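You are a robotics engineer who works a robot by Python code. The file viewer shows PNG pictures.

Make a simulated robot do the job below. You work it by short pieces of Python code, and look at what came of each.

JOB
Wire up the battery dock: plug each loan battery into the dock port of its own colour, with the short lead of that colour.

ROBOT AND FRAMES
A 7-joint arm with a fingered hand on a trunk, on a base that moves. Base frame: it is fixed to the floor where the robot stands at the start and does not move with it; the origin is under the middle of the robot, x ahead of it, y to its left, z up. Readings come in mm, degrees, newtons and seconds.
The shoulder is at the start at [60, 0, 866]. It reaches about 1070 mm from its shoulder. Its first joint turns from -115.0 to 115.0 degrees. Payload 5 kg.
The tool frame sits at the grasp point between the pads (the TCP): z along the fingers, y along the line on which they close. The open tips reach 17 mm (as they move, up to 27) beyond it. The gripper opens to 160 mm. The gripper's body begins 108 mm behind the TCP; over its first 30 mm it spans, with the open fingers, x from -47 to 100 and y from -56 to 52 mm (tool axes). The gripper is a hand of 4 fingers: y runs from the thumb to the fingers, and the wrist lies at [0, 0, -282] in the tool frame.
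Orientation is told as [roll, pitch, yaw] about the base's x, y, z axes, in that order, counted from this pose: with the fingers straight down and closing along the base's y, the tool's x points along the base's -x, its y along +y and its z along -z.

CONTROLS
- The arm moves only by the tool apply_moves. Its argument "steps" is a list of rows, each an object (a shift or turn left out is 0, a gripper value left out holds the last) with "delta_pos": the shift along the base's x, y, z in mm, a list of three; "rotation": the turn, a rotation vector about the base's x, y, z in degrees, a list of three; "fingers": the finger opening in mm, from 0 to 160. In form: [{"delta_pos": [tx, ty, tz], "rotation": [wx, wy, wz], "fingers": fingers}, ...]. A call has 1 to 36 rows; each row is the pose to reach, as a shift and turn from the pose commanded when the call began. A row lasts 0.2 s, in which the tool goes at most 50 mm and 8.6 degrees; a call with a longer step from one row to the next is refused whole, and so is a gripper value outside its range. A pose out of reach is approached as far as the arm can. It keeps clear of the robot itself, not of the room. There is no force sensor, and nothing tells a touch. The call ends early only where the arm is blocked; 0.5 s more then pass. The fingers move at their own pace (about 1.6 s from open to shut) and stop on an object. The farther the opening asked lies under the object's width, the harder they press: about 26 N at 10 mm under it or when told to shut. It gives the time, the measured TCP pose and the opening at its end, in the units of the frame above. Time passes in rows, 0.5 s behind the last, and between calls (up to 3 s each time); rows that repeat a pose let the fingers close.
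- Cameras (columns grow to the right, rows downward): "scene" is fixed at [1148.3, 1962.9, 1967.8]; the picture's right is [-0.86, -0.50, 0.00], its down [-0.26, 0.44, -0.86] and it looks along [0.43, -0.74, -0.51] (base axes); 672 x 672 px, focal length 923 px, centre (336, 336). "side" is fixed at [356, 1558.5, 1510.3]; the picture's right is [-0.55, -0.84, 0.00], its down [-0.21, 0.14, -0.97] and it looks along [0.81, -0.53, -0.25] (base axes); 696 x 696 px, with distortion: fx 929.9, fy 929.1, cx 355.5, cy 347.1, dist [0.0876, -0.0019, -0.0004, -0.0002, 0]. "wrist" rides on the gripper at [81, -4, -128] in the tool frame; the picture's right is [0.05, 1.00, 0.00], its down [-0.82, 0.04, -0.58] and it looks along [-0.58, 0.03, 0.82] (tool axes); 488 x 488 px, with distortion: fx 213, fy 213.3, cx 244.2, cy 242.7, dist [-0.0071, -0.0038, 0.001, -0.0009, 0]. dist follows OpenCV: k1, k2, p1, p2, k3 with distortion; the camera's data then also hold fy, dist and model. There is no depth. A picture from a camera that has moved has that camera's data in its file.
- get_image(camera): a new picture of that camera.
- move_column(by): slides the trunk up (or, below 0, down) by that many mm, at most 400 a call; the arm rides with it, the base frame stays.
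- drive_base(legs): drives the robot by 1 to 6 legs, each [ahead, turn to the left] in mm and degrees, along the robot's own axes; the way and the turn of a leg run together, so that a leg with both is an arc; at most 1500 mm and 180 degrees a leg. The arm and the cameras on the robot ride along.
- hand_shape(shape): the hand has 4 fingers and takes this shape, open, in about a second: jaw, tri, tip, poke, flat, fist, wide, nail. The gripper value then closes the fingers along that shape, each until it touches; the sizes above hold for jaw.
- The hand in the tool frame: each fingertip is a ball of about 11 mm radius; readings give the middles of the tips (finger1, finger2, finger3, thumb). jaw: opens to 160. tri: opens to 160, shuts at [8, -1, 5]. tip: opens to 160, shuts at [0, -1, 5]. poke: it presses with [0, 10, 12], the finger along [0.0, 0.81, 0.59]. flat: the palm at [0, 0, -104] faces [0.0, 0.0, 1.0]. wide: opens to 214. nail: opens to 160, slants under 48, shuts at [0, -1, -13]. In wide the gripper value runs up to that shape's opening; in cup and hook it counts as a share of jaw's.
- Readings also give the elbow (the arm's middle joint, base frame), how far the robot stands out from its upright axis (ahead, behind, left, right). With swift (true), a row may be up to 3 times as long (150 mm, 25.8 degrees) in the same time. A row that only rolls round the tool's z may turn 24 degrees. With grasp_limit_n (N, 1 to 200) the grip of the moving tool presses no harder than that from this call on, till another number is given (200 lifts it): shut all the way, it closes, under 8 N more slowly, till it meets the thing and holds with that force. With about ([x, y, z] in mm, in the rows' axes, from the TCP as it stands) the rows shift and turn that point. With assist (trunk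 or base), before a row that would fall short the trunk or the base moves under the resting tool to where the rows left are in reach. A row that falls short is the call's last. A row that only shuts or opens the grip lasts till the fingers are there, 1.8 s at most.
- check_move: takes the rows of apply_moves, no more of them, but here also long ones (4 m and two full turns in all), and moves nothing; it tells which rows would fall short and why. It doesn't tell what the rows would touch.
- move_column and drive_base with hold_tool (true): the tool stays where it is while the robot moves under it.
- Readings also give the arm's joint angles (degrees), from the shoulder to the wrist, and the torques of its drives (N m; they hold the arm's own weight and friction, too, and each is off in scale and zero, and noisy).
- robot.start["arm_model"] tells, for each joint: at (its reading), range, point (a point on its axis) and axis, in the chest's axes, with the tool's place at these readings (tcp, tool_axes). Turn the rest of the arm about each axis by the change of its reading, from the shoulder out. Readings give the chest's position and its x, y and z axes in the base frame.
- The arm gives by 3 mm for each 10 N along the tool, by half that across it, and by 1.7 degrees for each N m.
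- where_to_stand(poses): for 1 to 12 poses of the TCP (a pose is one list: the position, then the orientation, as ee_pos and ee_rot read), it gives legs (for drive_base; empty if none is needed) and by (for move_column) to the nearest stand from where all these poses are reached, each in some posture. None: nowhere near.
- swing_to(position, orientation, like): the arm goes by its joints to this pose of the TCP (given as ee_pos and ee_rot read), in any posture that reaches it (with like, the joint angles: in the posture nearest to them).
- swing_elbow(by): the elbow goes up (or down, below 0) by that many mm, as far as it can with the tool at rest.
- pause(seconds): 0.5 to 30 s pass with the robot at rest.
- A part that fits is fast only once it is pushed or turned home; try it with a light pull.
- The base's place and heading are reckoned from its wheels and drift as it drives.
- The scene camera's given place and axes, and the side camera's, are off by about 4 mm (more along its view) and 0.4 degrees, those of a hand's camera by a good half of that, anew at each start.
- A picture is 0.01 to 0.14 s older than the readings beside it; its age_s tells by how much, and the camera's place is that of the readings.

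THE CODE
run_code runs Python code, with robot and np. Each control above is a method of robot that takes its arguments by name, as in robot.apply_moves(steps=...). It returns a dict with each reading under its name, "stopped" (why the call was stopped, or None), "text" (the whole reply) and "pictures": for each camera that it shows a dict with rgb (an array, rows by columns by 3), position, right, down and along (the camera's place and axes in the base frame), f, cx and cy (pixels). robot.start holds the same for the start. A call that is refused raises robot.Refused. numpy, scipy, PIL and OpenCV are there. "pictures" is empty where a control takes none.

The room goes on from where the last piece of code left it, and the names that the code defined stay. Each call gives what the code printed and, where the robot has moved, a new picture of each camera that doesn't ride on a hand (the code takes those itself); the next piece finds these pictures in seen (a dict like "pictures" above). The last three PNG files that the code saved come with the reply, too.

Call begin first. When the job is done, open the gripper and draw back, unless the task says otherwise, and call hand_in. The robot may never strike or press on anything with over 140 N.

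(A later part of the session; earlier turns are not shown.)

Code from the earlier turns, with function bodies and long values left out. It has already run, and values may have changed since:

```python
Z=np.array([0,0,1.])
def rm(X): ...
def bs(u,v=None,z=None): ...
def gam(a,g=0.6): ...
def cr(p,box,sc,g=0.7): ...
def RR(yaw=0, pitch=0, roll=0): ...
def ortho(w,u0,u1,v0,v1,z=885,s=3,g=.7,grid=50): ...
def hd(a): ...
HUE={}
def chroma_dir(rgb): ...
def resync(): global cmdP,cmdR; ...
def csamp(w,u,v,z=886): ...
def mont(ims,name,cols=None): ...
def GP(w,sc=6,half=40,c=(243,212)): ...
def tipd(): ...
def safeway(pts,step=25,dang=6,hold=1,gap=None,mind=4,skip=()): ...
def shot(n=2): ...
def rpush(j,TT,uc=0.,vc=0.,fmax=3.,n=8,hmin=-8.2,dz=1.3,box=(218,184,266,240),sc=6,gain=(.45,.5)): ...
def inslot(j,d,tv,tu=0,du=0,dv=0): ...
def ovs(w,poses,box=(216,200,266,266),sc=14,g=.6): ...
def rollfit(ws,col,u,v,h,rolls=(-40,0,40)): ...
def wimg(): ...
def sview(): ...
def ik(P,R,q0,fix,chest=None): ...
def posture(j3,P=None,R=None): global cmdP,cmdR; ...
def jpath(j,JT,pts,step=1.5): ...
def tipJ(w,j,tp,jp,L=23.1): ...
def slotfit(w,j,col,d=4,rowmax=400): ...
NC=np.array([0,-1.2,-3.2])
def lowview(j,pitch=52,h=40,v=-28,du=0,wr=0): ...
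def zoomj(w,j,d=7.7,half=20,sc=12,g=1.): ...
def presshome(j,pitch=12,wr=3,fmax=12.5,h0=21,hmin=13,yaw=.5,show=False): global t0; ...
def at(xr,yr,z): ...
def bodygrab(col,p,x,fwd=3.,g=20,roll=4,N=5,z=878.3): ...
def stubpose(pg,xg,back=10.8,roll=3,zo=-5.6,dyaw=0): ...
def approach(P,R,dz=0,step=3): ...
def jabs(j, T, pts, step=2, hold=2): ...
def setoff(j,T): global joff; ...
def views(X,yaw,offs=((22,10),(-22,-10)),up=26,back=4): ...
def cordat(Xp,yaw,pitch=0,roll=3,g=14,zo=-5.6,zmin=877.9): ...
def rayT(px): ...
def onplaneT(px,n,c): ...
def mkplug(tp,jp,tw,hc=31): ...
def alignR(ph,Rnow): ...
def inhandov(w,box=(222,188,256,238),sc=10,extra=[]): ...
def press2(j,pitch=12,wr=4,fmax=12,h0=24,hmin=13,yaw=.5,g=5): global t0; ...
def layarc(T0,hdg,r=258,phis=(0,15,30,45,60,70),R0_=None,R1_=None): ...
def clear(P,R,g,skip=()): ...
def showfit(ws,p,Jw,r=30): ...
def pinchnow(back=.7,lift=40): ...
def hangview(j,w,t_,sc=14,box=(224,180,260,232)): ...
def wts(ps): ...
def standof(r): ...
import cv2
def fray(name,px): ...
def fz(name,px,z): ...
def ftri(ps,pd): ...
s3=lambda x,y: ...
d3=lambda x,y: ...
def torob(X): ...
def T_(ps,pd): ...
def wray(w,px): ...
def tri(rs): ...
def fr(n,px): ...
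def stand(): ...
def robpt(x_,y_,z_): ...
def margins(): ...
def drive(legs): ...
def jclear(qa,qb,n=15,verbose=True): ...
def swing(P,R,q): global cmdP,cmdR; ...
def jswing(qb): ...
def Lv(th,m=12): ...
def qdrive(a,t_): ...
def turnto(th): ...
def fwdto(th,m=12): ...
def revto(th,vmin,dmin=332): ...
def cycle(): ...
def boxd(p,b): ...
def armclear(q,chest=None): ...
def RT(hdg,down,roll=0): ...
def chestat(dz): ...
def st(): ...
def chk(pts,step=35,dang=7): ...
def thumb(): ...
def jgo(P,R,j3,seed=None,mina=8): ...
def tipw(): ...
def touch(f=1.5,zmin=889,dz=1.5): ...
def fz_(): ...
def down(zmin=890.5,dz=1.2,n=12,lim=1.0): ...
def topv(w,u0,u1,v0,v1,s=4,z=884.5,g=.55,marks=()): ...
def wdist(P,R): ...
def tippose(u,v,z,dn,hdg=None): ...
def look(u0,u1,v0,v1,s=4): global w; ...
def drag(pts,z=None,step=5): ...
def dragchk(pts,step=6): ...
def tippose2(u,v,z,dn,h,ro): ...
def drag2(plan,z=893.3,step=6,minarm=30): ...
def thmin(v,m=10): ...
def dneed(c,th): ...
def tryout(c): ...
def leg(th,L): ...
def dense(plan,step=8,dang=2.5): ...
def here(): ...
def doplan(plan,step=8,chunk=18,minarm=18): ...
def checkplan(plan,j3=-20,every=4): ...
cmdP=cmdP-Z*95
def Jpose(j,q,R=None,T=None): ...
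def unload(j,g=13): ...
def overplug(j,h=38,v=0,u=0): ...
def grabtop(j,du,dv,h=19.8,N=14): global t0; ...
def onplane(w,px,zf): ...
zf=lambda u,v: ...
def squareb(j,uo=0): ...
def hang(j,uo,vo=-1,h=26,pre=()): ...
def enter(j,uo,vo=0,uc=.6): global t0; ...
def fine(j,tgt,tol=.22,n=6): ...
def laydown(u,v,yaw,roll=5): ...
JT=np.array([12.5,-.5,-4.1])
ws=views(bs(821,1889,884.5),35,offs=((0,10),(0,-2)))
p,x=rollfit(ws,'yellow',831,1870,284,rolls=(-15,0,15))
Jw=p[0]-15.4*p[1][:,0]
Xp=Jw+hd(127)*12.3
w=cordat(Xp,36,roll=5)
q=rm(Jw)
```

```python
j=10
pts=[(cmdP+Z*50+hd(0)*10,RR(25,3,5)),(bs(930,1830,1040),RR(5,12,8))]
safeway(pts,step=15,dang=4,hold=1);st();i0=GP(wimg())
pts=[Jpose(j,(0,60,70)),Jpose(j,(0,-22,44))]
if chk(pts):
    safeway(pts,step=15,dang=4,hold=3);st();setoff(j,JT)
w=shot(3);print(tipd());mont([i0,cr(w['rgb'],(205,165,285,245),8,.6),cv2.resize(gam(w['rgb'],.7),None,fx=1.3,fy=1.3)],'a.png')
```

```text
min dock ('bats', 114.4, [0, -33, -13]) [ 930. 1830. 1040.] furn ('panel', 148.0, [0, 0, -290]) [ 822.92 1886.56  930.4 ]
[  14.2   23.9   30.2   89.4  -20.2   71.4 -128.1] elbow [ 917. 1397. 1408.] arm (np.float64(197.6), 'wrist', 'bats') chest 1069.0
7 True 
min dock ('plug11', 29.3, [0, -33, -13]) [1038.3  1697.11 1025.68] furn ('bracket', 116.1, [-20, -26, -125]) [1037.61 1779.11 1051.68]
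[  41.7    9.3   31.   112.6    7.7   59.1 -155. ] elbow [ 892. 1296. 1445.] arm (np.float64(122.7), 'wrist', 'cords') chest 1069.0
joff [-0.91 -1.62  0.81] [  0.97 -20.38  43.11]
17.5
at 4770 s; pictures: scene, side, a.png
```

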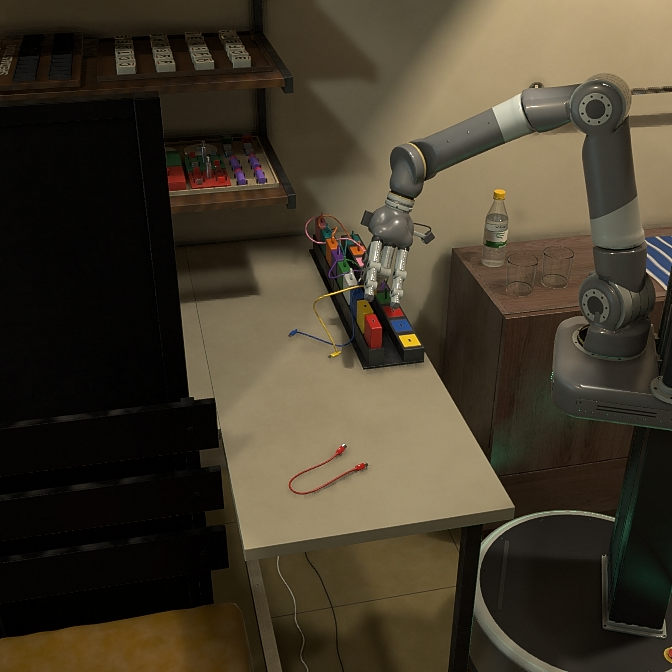

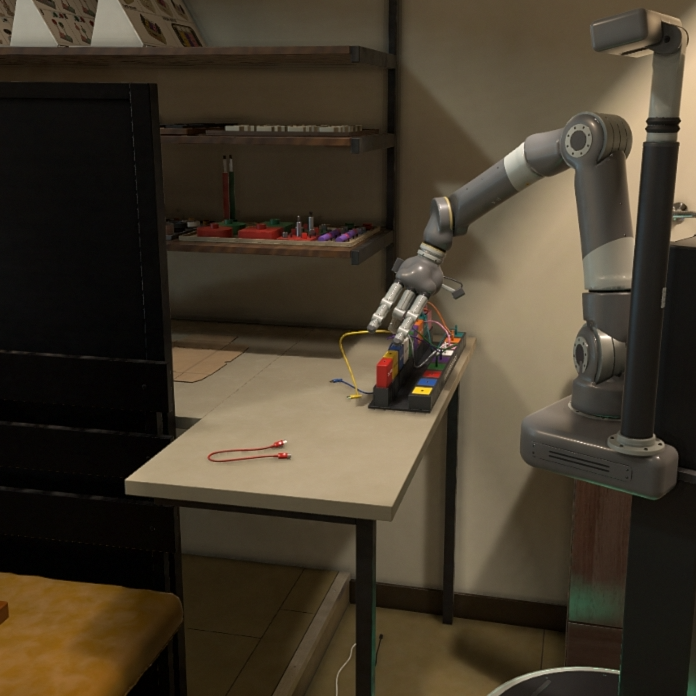

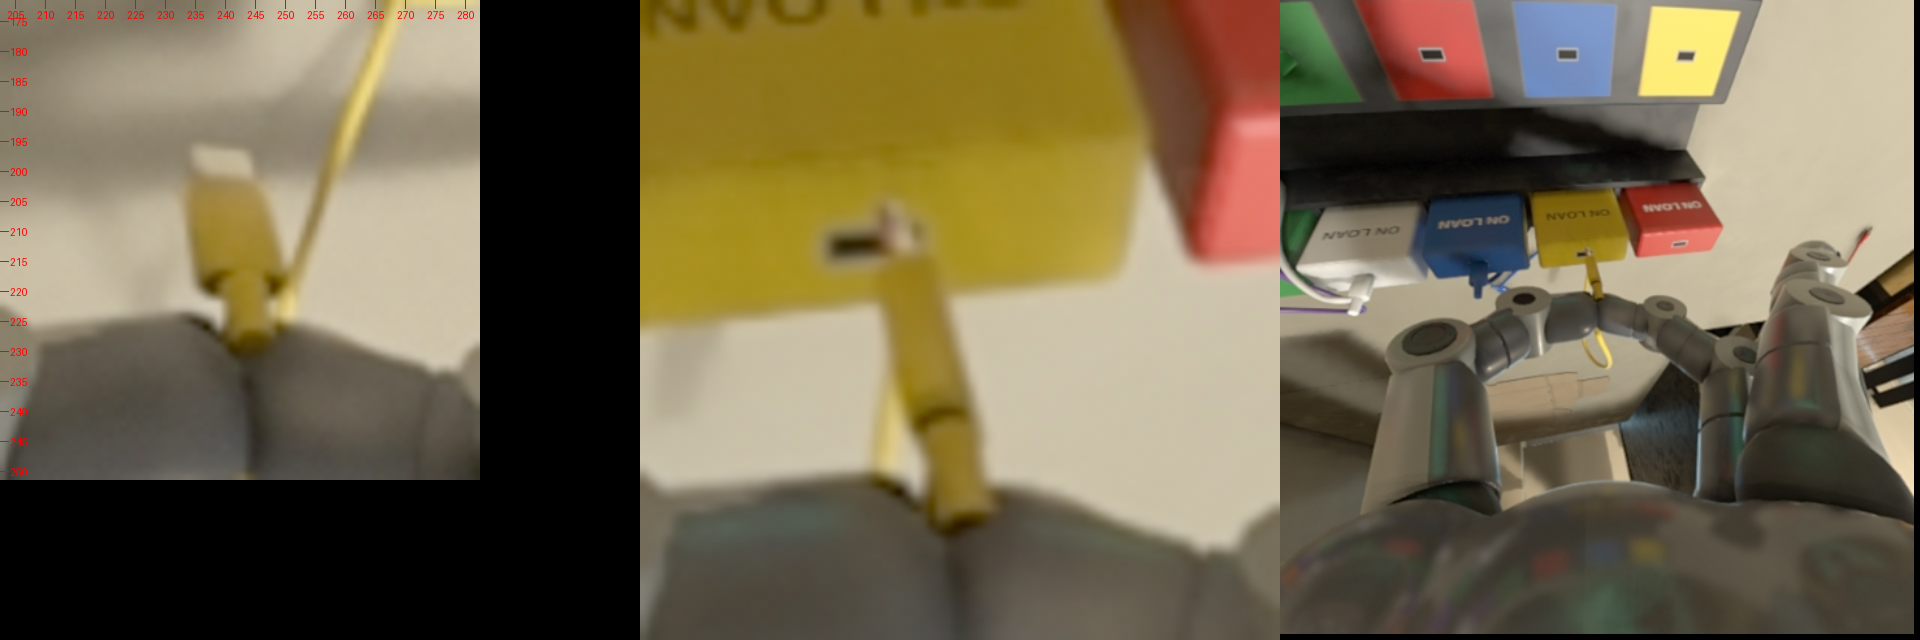

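```python
ims=squareb(10)
ims+=hang(10,-1,-1,26,pre=[(-1,1,23.5)])
mont(ims,'a.png',5);print(tipd())
```

```text
[ -0.35 -22.96  17.45]
[ 0.03 -6.47 16.93]
[-0.48  2.09 20.02]
[-1.18 -1.37 25.77]
17.5
at 4781 s; pictures: scene, side, a.png
```

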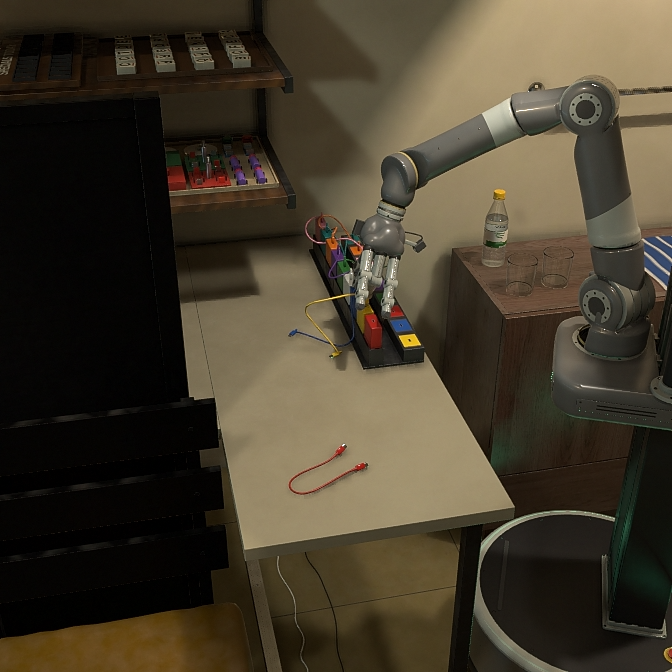

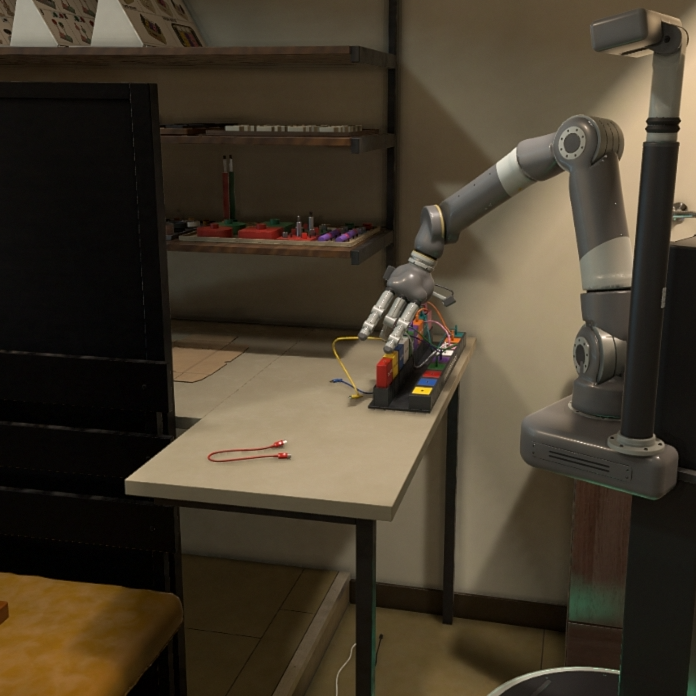

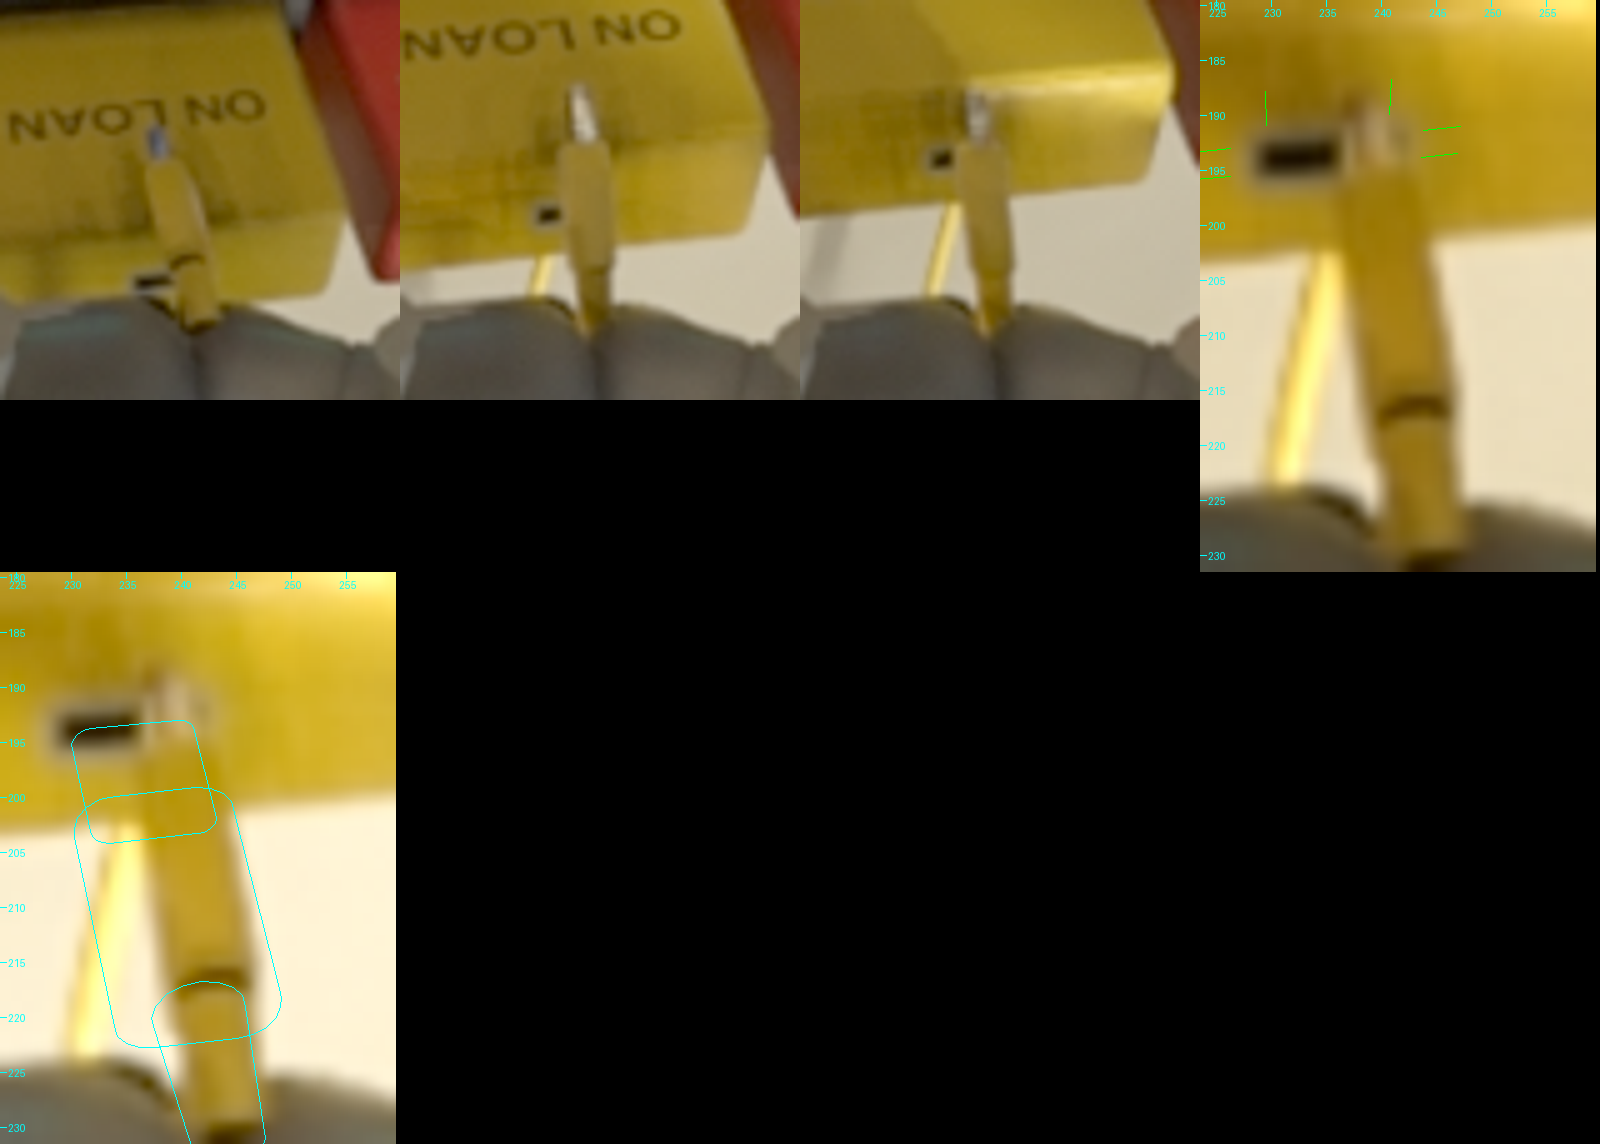

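```python
def rollb(j,u0=8,u1=-1,v=-5):
    ims=[];B=(205,165,285,245)
    w,t_=jabs(j,JT,[(u0/2,-10,28),(u0,-22,26),(u0,-22,17)],step=3,hold=3);ims.append(cr(w['rgb'],B,5,.6))
    w,t_=jabs(j,JT,[(u0,-12,16.5),(u0,v,16.5)],step=1.5);ims.append(cr(w['rgb'],B,5,.6))
    w,t_=jabs(j,JT,[((u0+u1)/2,v,16.5)],step=1.5);ims.append(cr(w['rgb'],B,5,.6))
    w,t_=jabs(j,JT,[(u1,v,16.5)],step=1.5);ims.append(cr(w['rgb'],B,5,.6));print(t_)
    return ims
mont(rollb(10),'a.png');print(tipd())
```

```text
[-0.76 -5.16 15.97]
17.5
at 4789 s; pictures: scene, side, a.png
```

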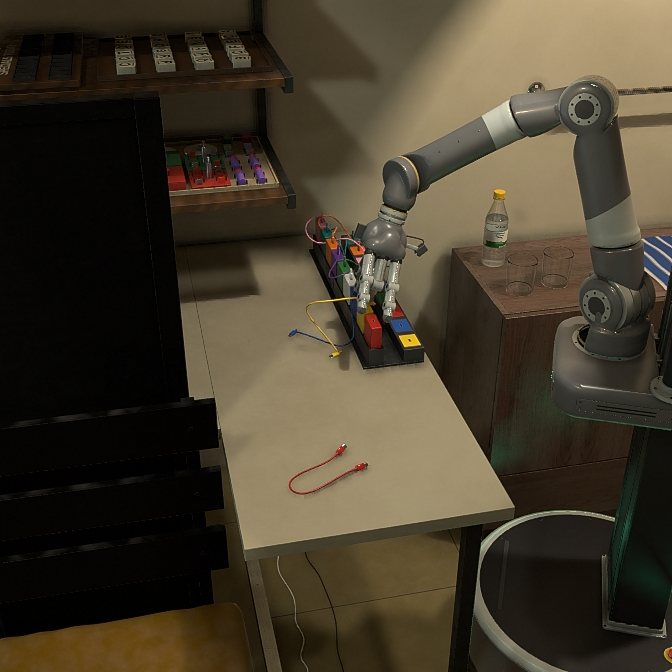

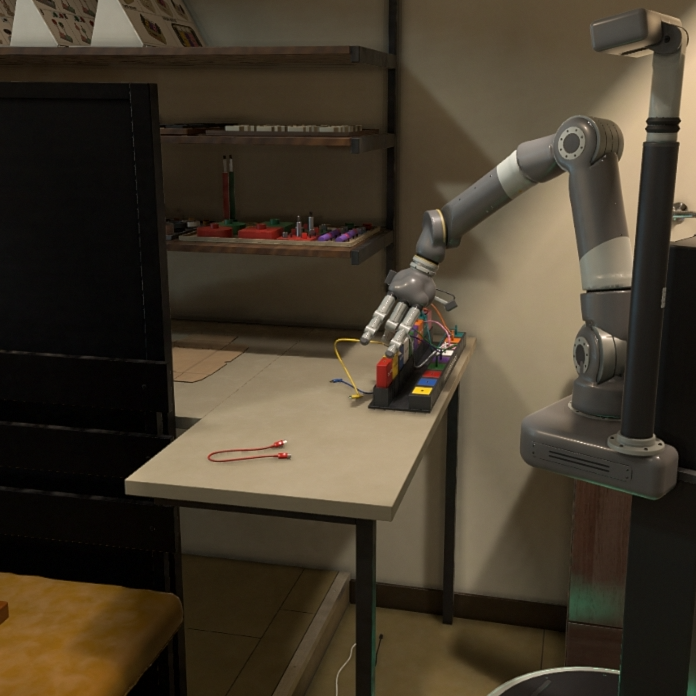

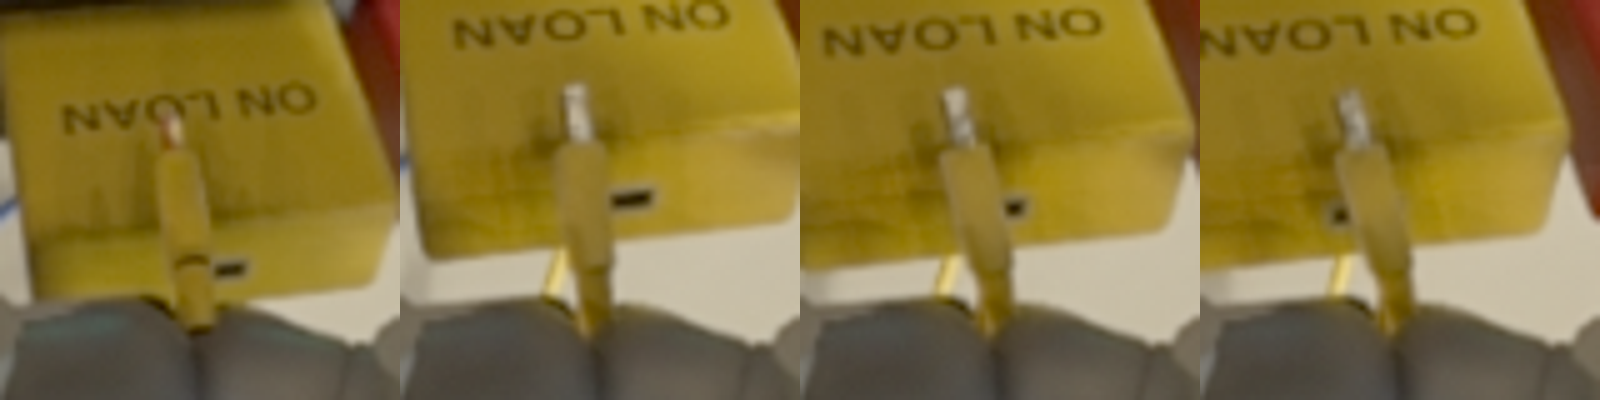

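```python
B=(205,165,285,245);ims=[]
w,t_=jabs(10,JT,[(4,-2,17),(4,6,17.5)],step=1.5);ims.append(cr(w['rgb'],B,5,.6))
w,t_=jabs(10,JT,[(-14,6,17.5)],step=1.5);ims.append(cr(w['rgb'],B,5,.6))
w,t_=jabs(10,JT,[(-10,2,21),(-6,-2,27)],step=1.5,hold=4);ims.append(cr(w['rgb'],B,5,.6))
w,t_=jabs(10,JT,[(-2,-22,27)],step=3,hold=3);ims.append(cr(w['rgb'],B,5,.6))
ims+=squareb(10);mont(ims,'a.png',4);print(tipd())
```

```text
[ -0.83 -22.1   16.75]
[-0.02 -6.39 16.58]
[-0.34  2.03 19.05]
17.5
at 4807 s; pictures: scene, side, a.png
```

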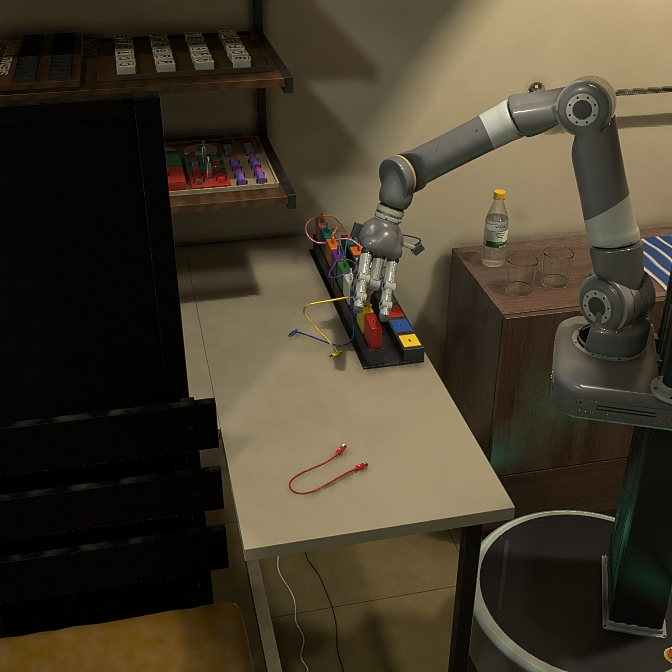

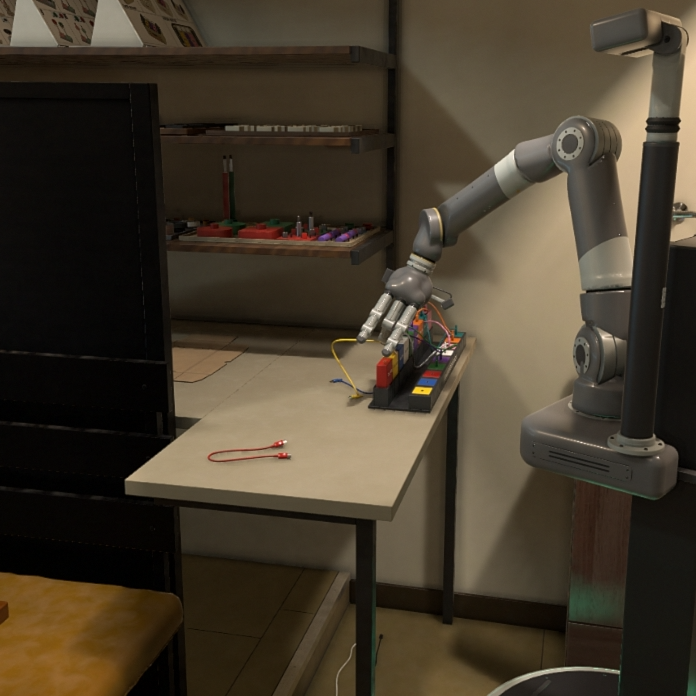

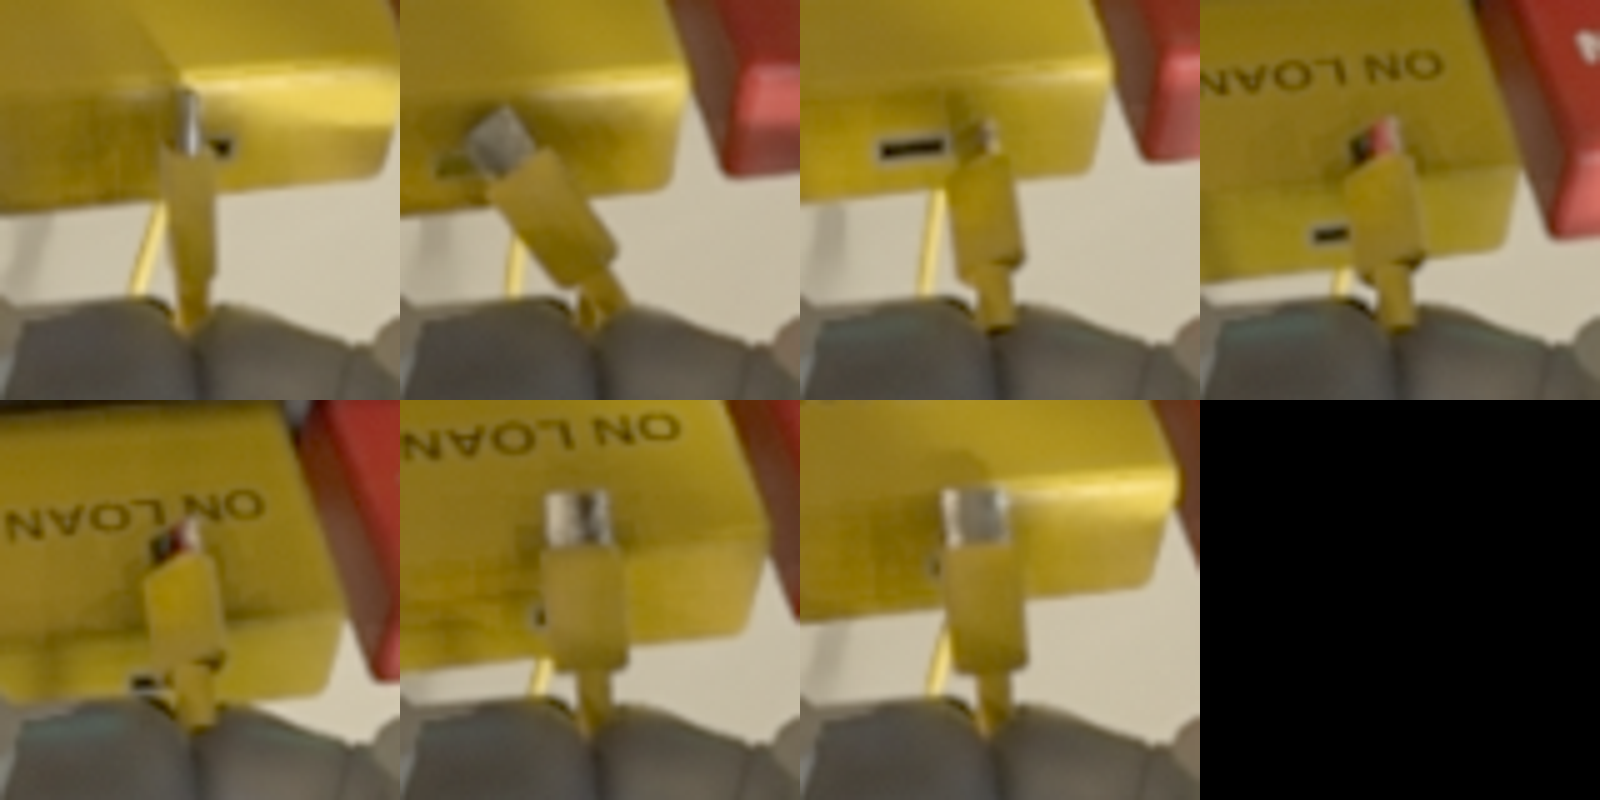

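```python
mont(hang(10,1,-1,26,pre=[(1,1,23.5)]),'a.png')
```

```text
[ 0.83 -0.66 25.35]
at 4810 s; pictures: scene, side, a.png
```

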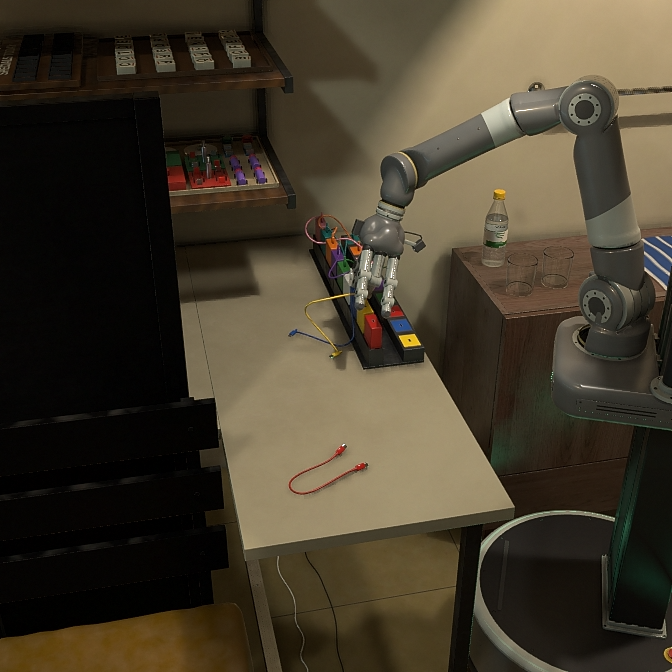

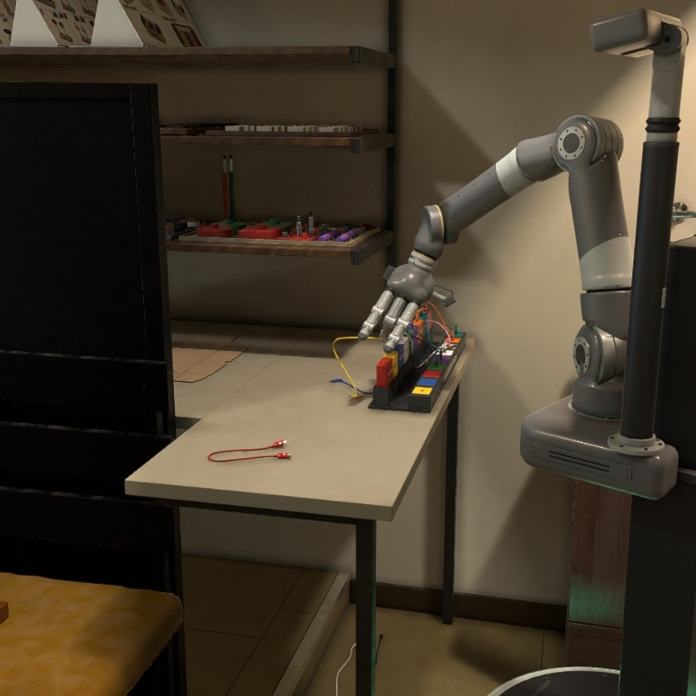

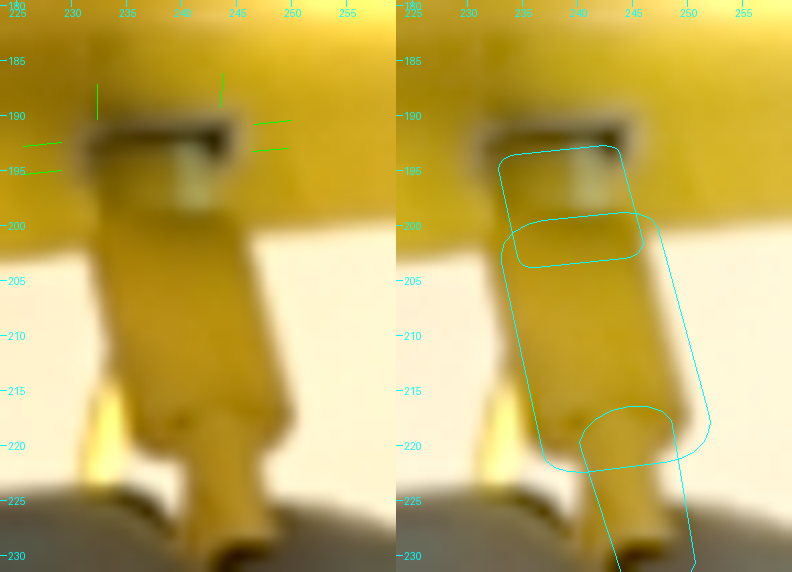

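```python
w,t_=jabs(10,JT,[(0,-1,26)],step=1,hold=4);print(t_)
enter(10,-.1,-.7,uc=.5)
```

```text
[-0.25 -1.27 25.11]
[-0.26 -1.2  22.6 ]
[-0.13 -0.58 20.57]
[-0.22 -0.65 19.96] [ 0.14  0.71 -1.39] 18.3
[ 0.23 -1.21 18.33] [ 0.6   0.26 -1.38] 18.3
[ 0.17 -0.35 17.61] [ 1.12 -0.94 -2.02] 18.3
[ 0.11 -0.61 17.25] [ 1.74 -1.49 -3.01] 18.3
at 4819 s; pictures: scene, side, a.png
```

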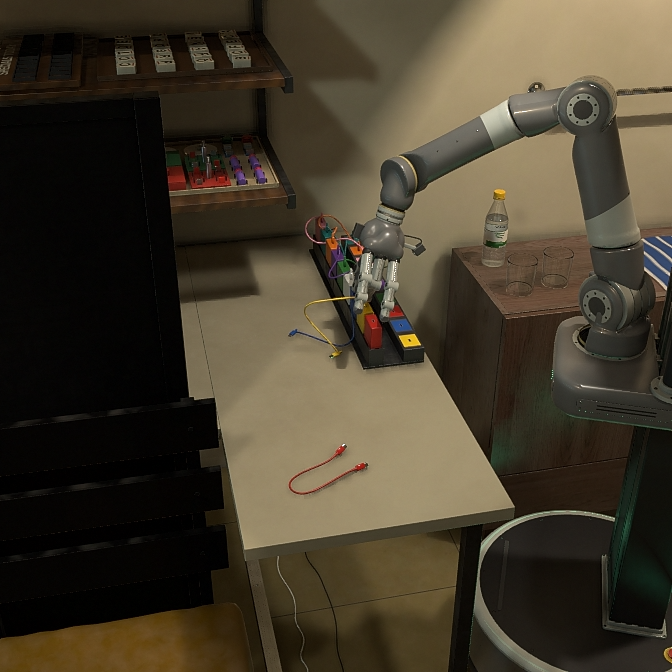

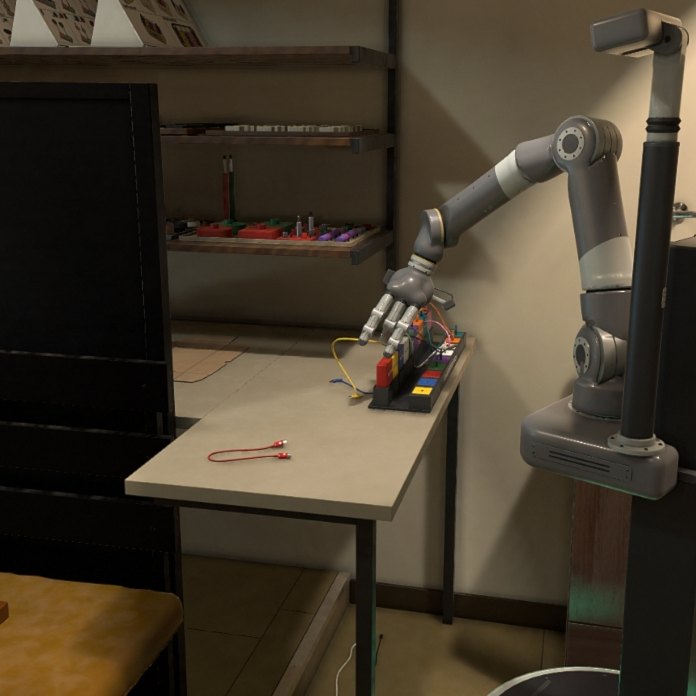

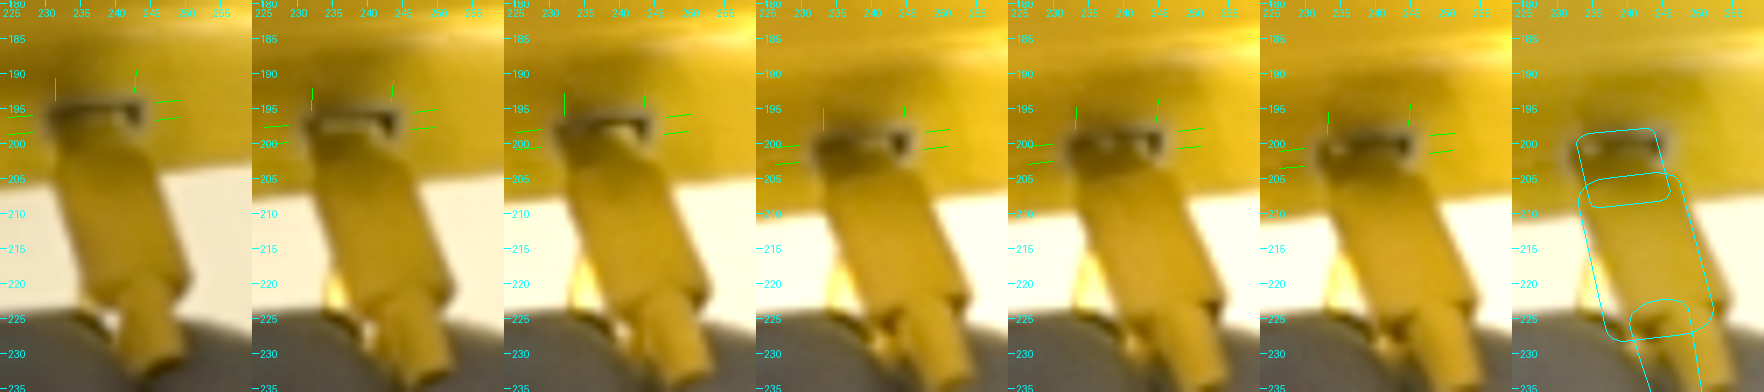

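```python
ims=rpush(10,JT,2.2,.3,fmax=8.5,hmin=9.3,n=7,box=(224,180,260,240),sc=7)
w=shot(3);ims.append(ovs(w,[inslot(10,2.3,0,0)],box=(224,180,260,240),sc=7,g=.6));mont(ims,'a.png')
```

```text
[ 0.64  0.13 16.51] [ 3.02 -0.81 -5.76] 18.3
[ 1.57  0.3  16.11] [ 3.91 -1.67 -7.53] 18.3
[ 1.94 -0.05 15.94] [ 4.33 -2.2  -8.24] 18.5
[ 1.98  0.82 12.96] [ 2.83 -0.39 -8.11] 18.5
[ 2.26  0.54 12.22] [ 3.26 -0.82 -7.89] 19.200000000000003
[ 3.16 -0.   10.38] [ 1.09 -1.71 -5.65] 19.200000000000003
[2.26 0.22 9.77] [ 1.34 -1.03 -7.97] 19.200000000000003
at 4823 s; pictures: scene, side, a.png
```

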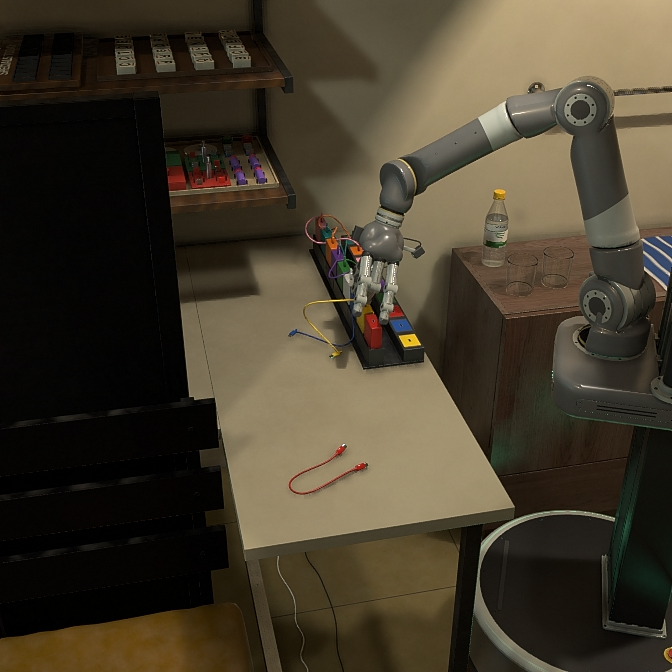

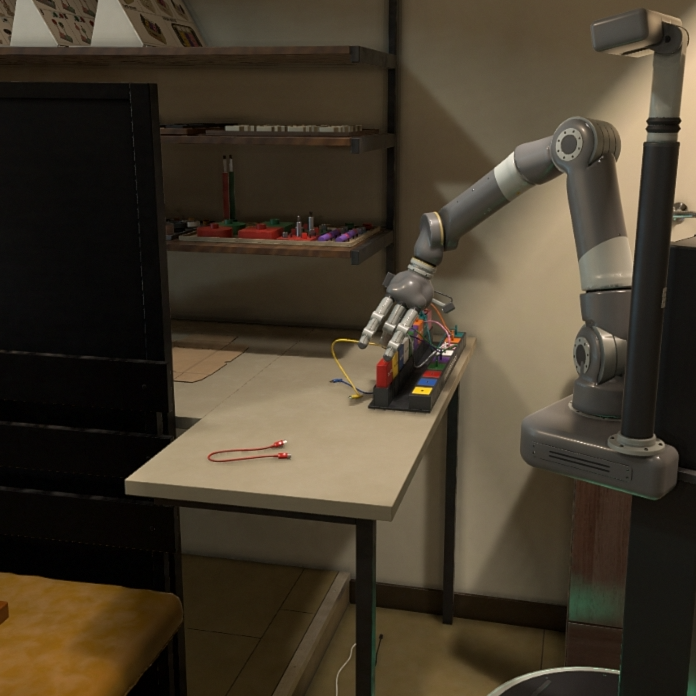

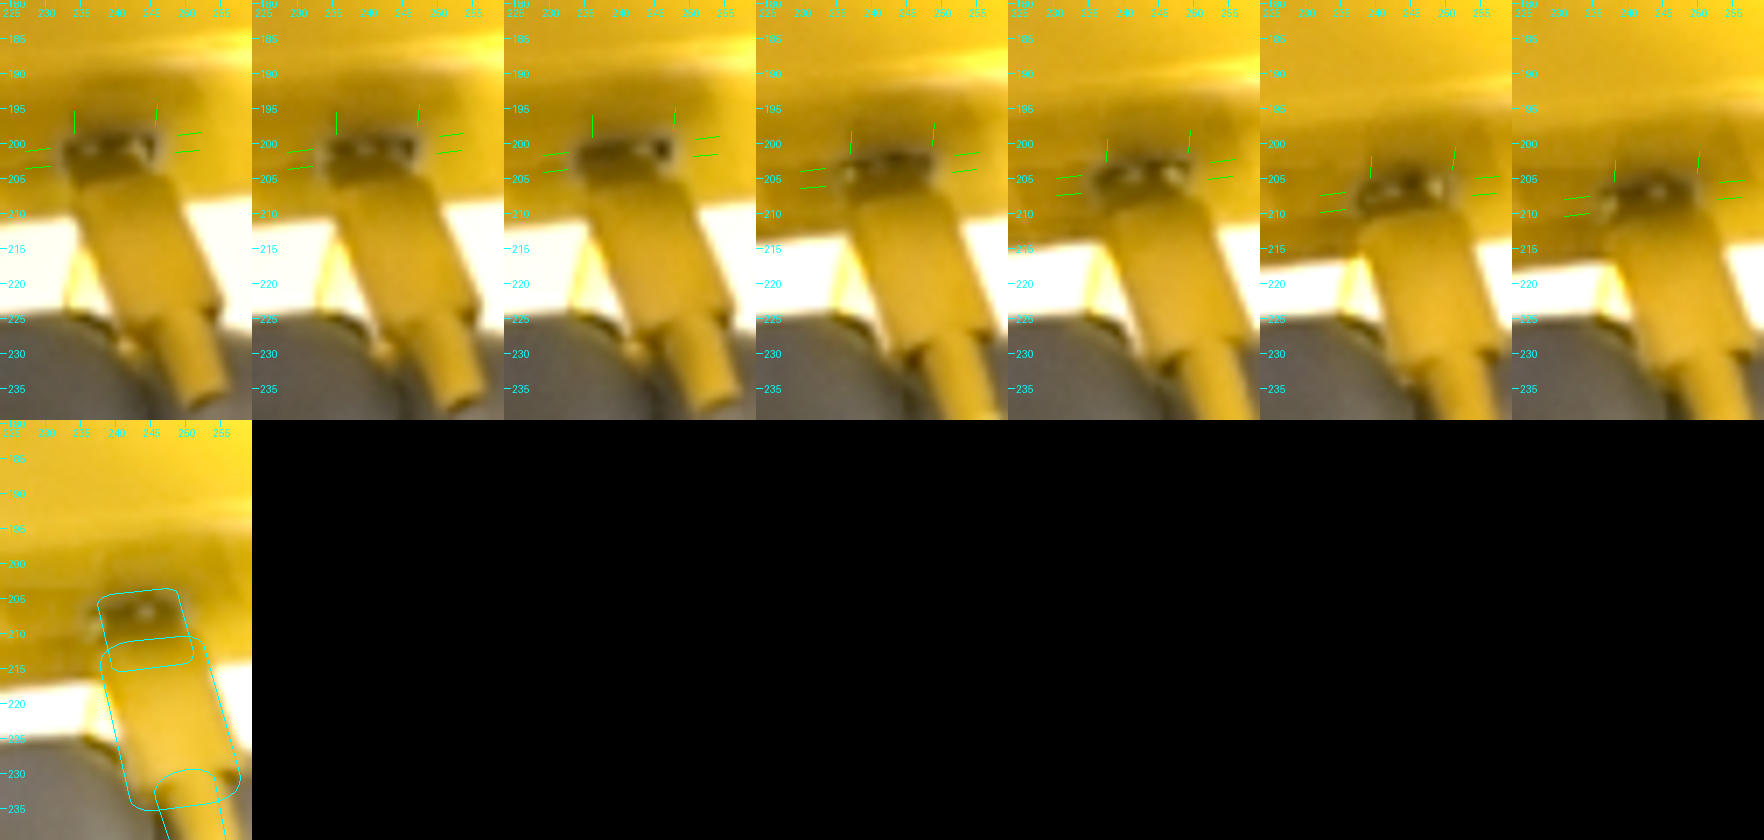

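```python
w=unload(10);i0=ovs(w,[inslot(10,2.3,0,0)],box=(210,170,270,240),sc=9,g=.6)
w=overplug(10,36,-1);mont([i0,ovs(w,[inslot(10,2.3,0,0)],box=(214,170,274,240),sc=9,g=.6)],'a.png')
```

```text
left [ 0.3  -1.61 -1.02]
min dock ('plug11', 12.3, [0, -38, -13]) [1039.65 1717.49 1010.99] furn ('bracket', 147.4, [-20, -26, -145]) [1037.01 1705.32 1019.65]
at 4831 s; pictures: scene, side, a.png
```

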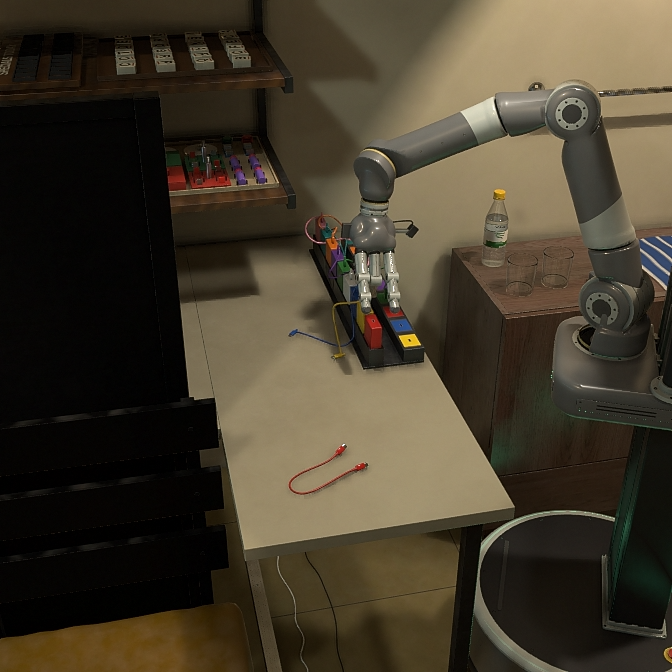

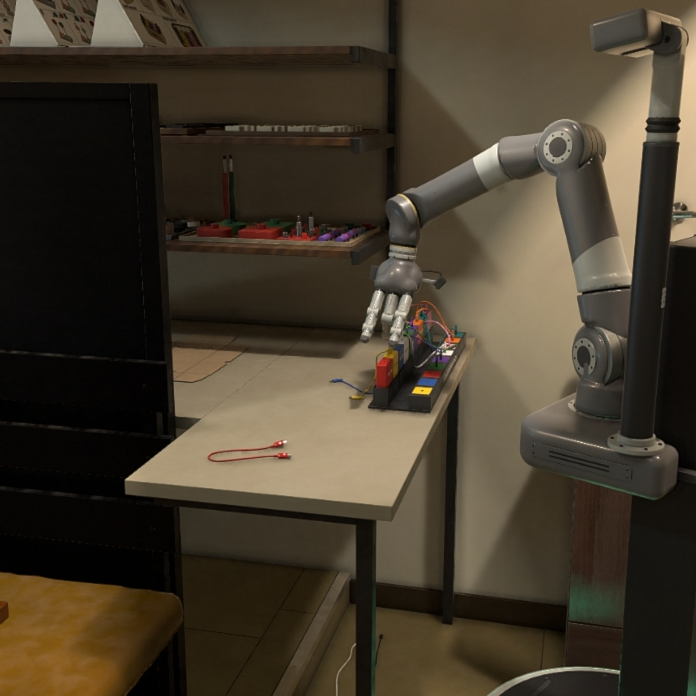

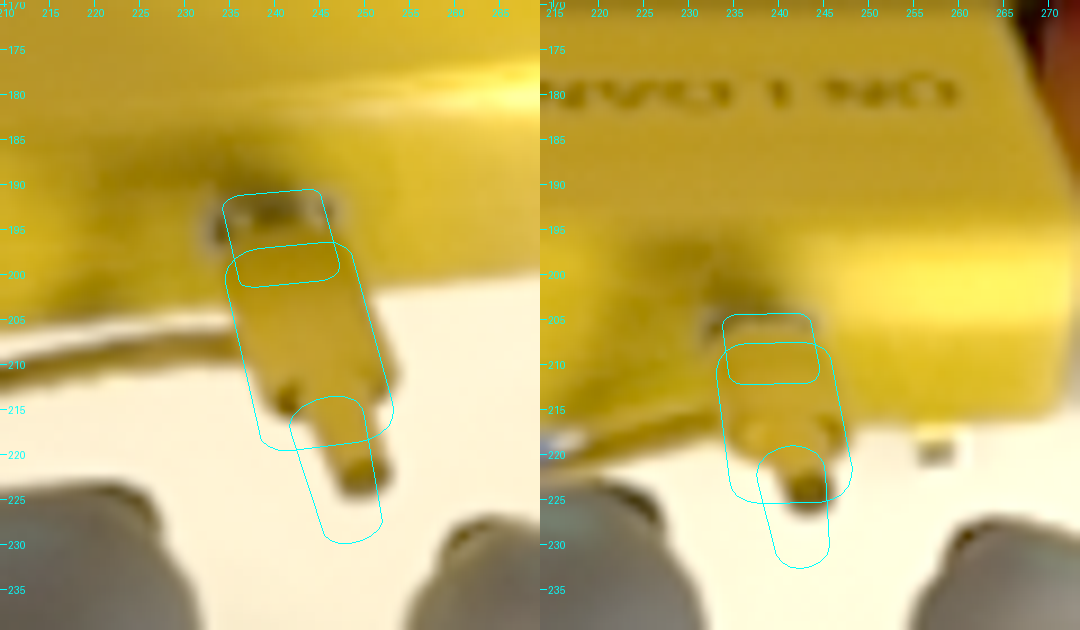

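```python
grabtop(10,-.3,-2.3,19.6)
```

```text
[-0.24 -2.33 28.09]
[-0.63 -2.08 19.63]
[-0.43 -2.07 19.66] [-0.47  0.03 -0.02] 26.9
[-0.27 -0.31 20.  ] [ 0.75  0.4  -2.06] 26.9
[-0.27 -0.36 19.97] [ 0.53  0.75 -2.08] 27.1
[ 1.11  0.3  19.8 ] [ 0.57  0.13 -2.  ] 27.1
at 4840 s; pictures: scene, side, a.png
```

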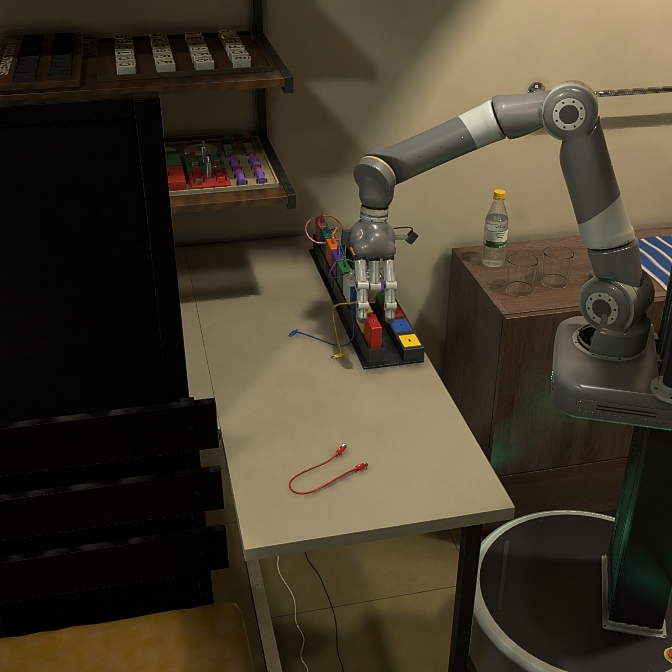

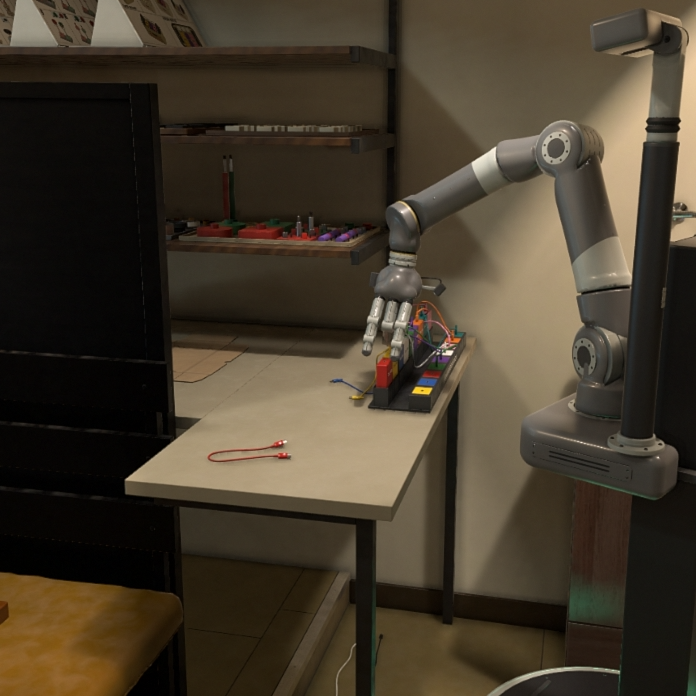

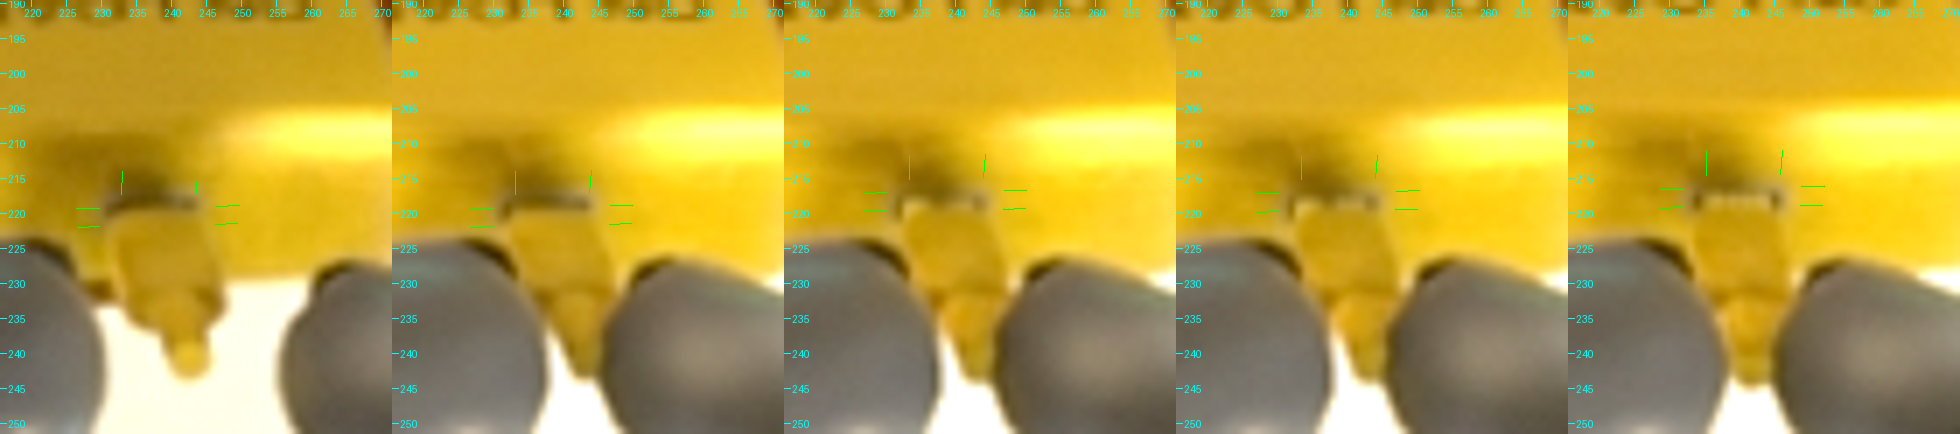

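```python
ims=rpush(10,NC,.5,0,fmax=12.5,hmin=13.5,n=12,box=(220,195,270,250),sc=5);mont(ims,'a.png')
```

```text
[ 1.15 -0.92 19.64] [ 0.11  0.88 -3.94] 27.1
[ 0.95  0.19 19.49] [ 0.06  1.56 -5.98] 27.1
[ 0.69  0.17 18.85] [-0.98  1.97 -8.09] 27.1
[ 0.51  0.09 18.7 ] [-0.6   1.34 -7.69] 27.1
[ 0.31  0.09 17.75] [-0.51  1.05 -9.46] 27.400000000000002
[-0.03  0.24 15.24] [-0.64  1.25 -8.01] 27.400000000000002
[ 0.16  0.12 14.39] [ 0.46  0.05 -7.88] 27.400000000000002
[ 0.21  0.15 14.21] [ 0.77 -0.18 -8.9 ] 27.400000000000002
[ 0.11 -0.33 13.98] [  0.45  -1.52 -11.92] 27.400000000000002
[ 0.17  0.13 12.92] [  1.1   -0.39 -13.41] 28.1
at 4845 s; pictures: scene, side, a.png
```

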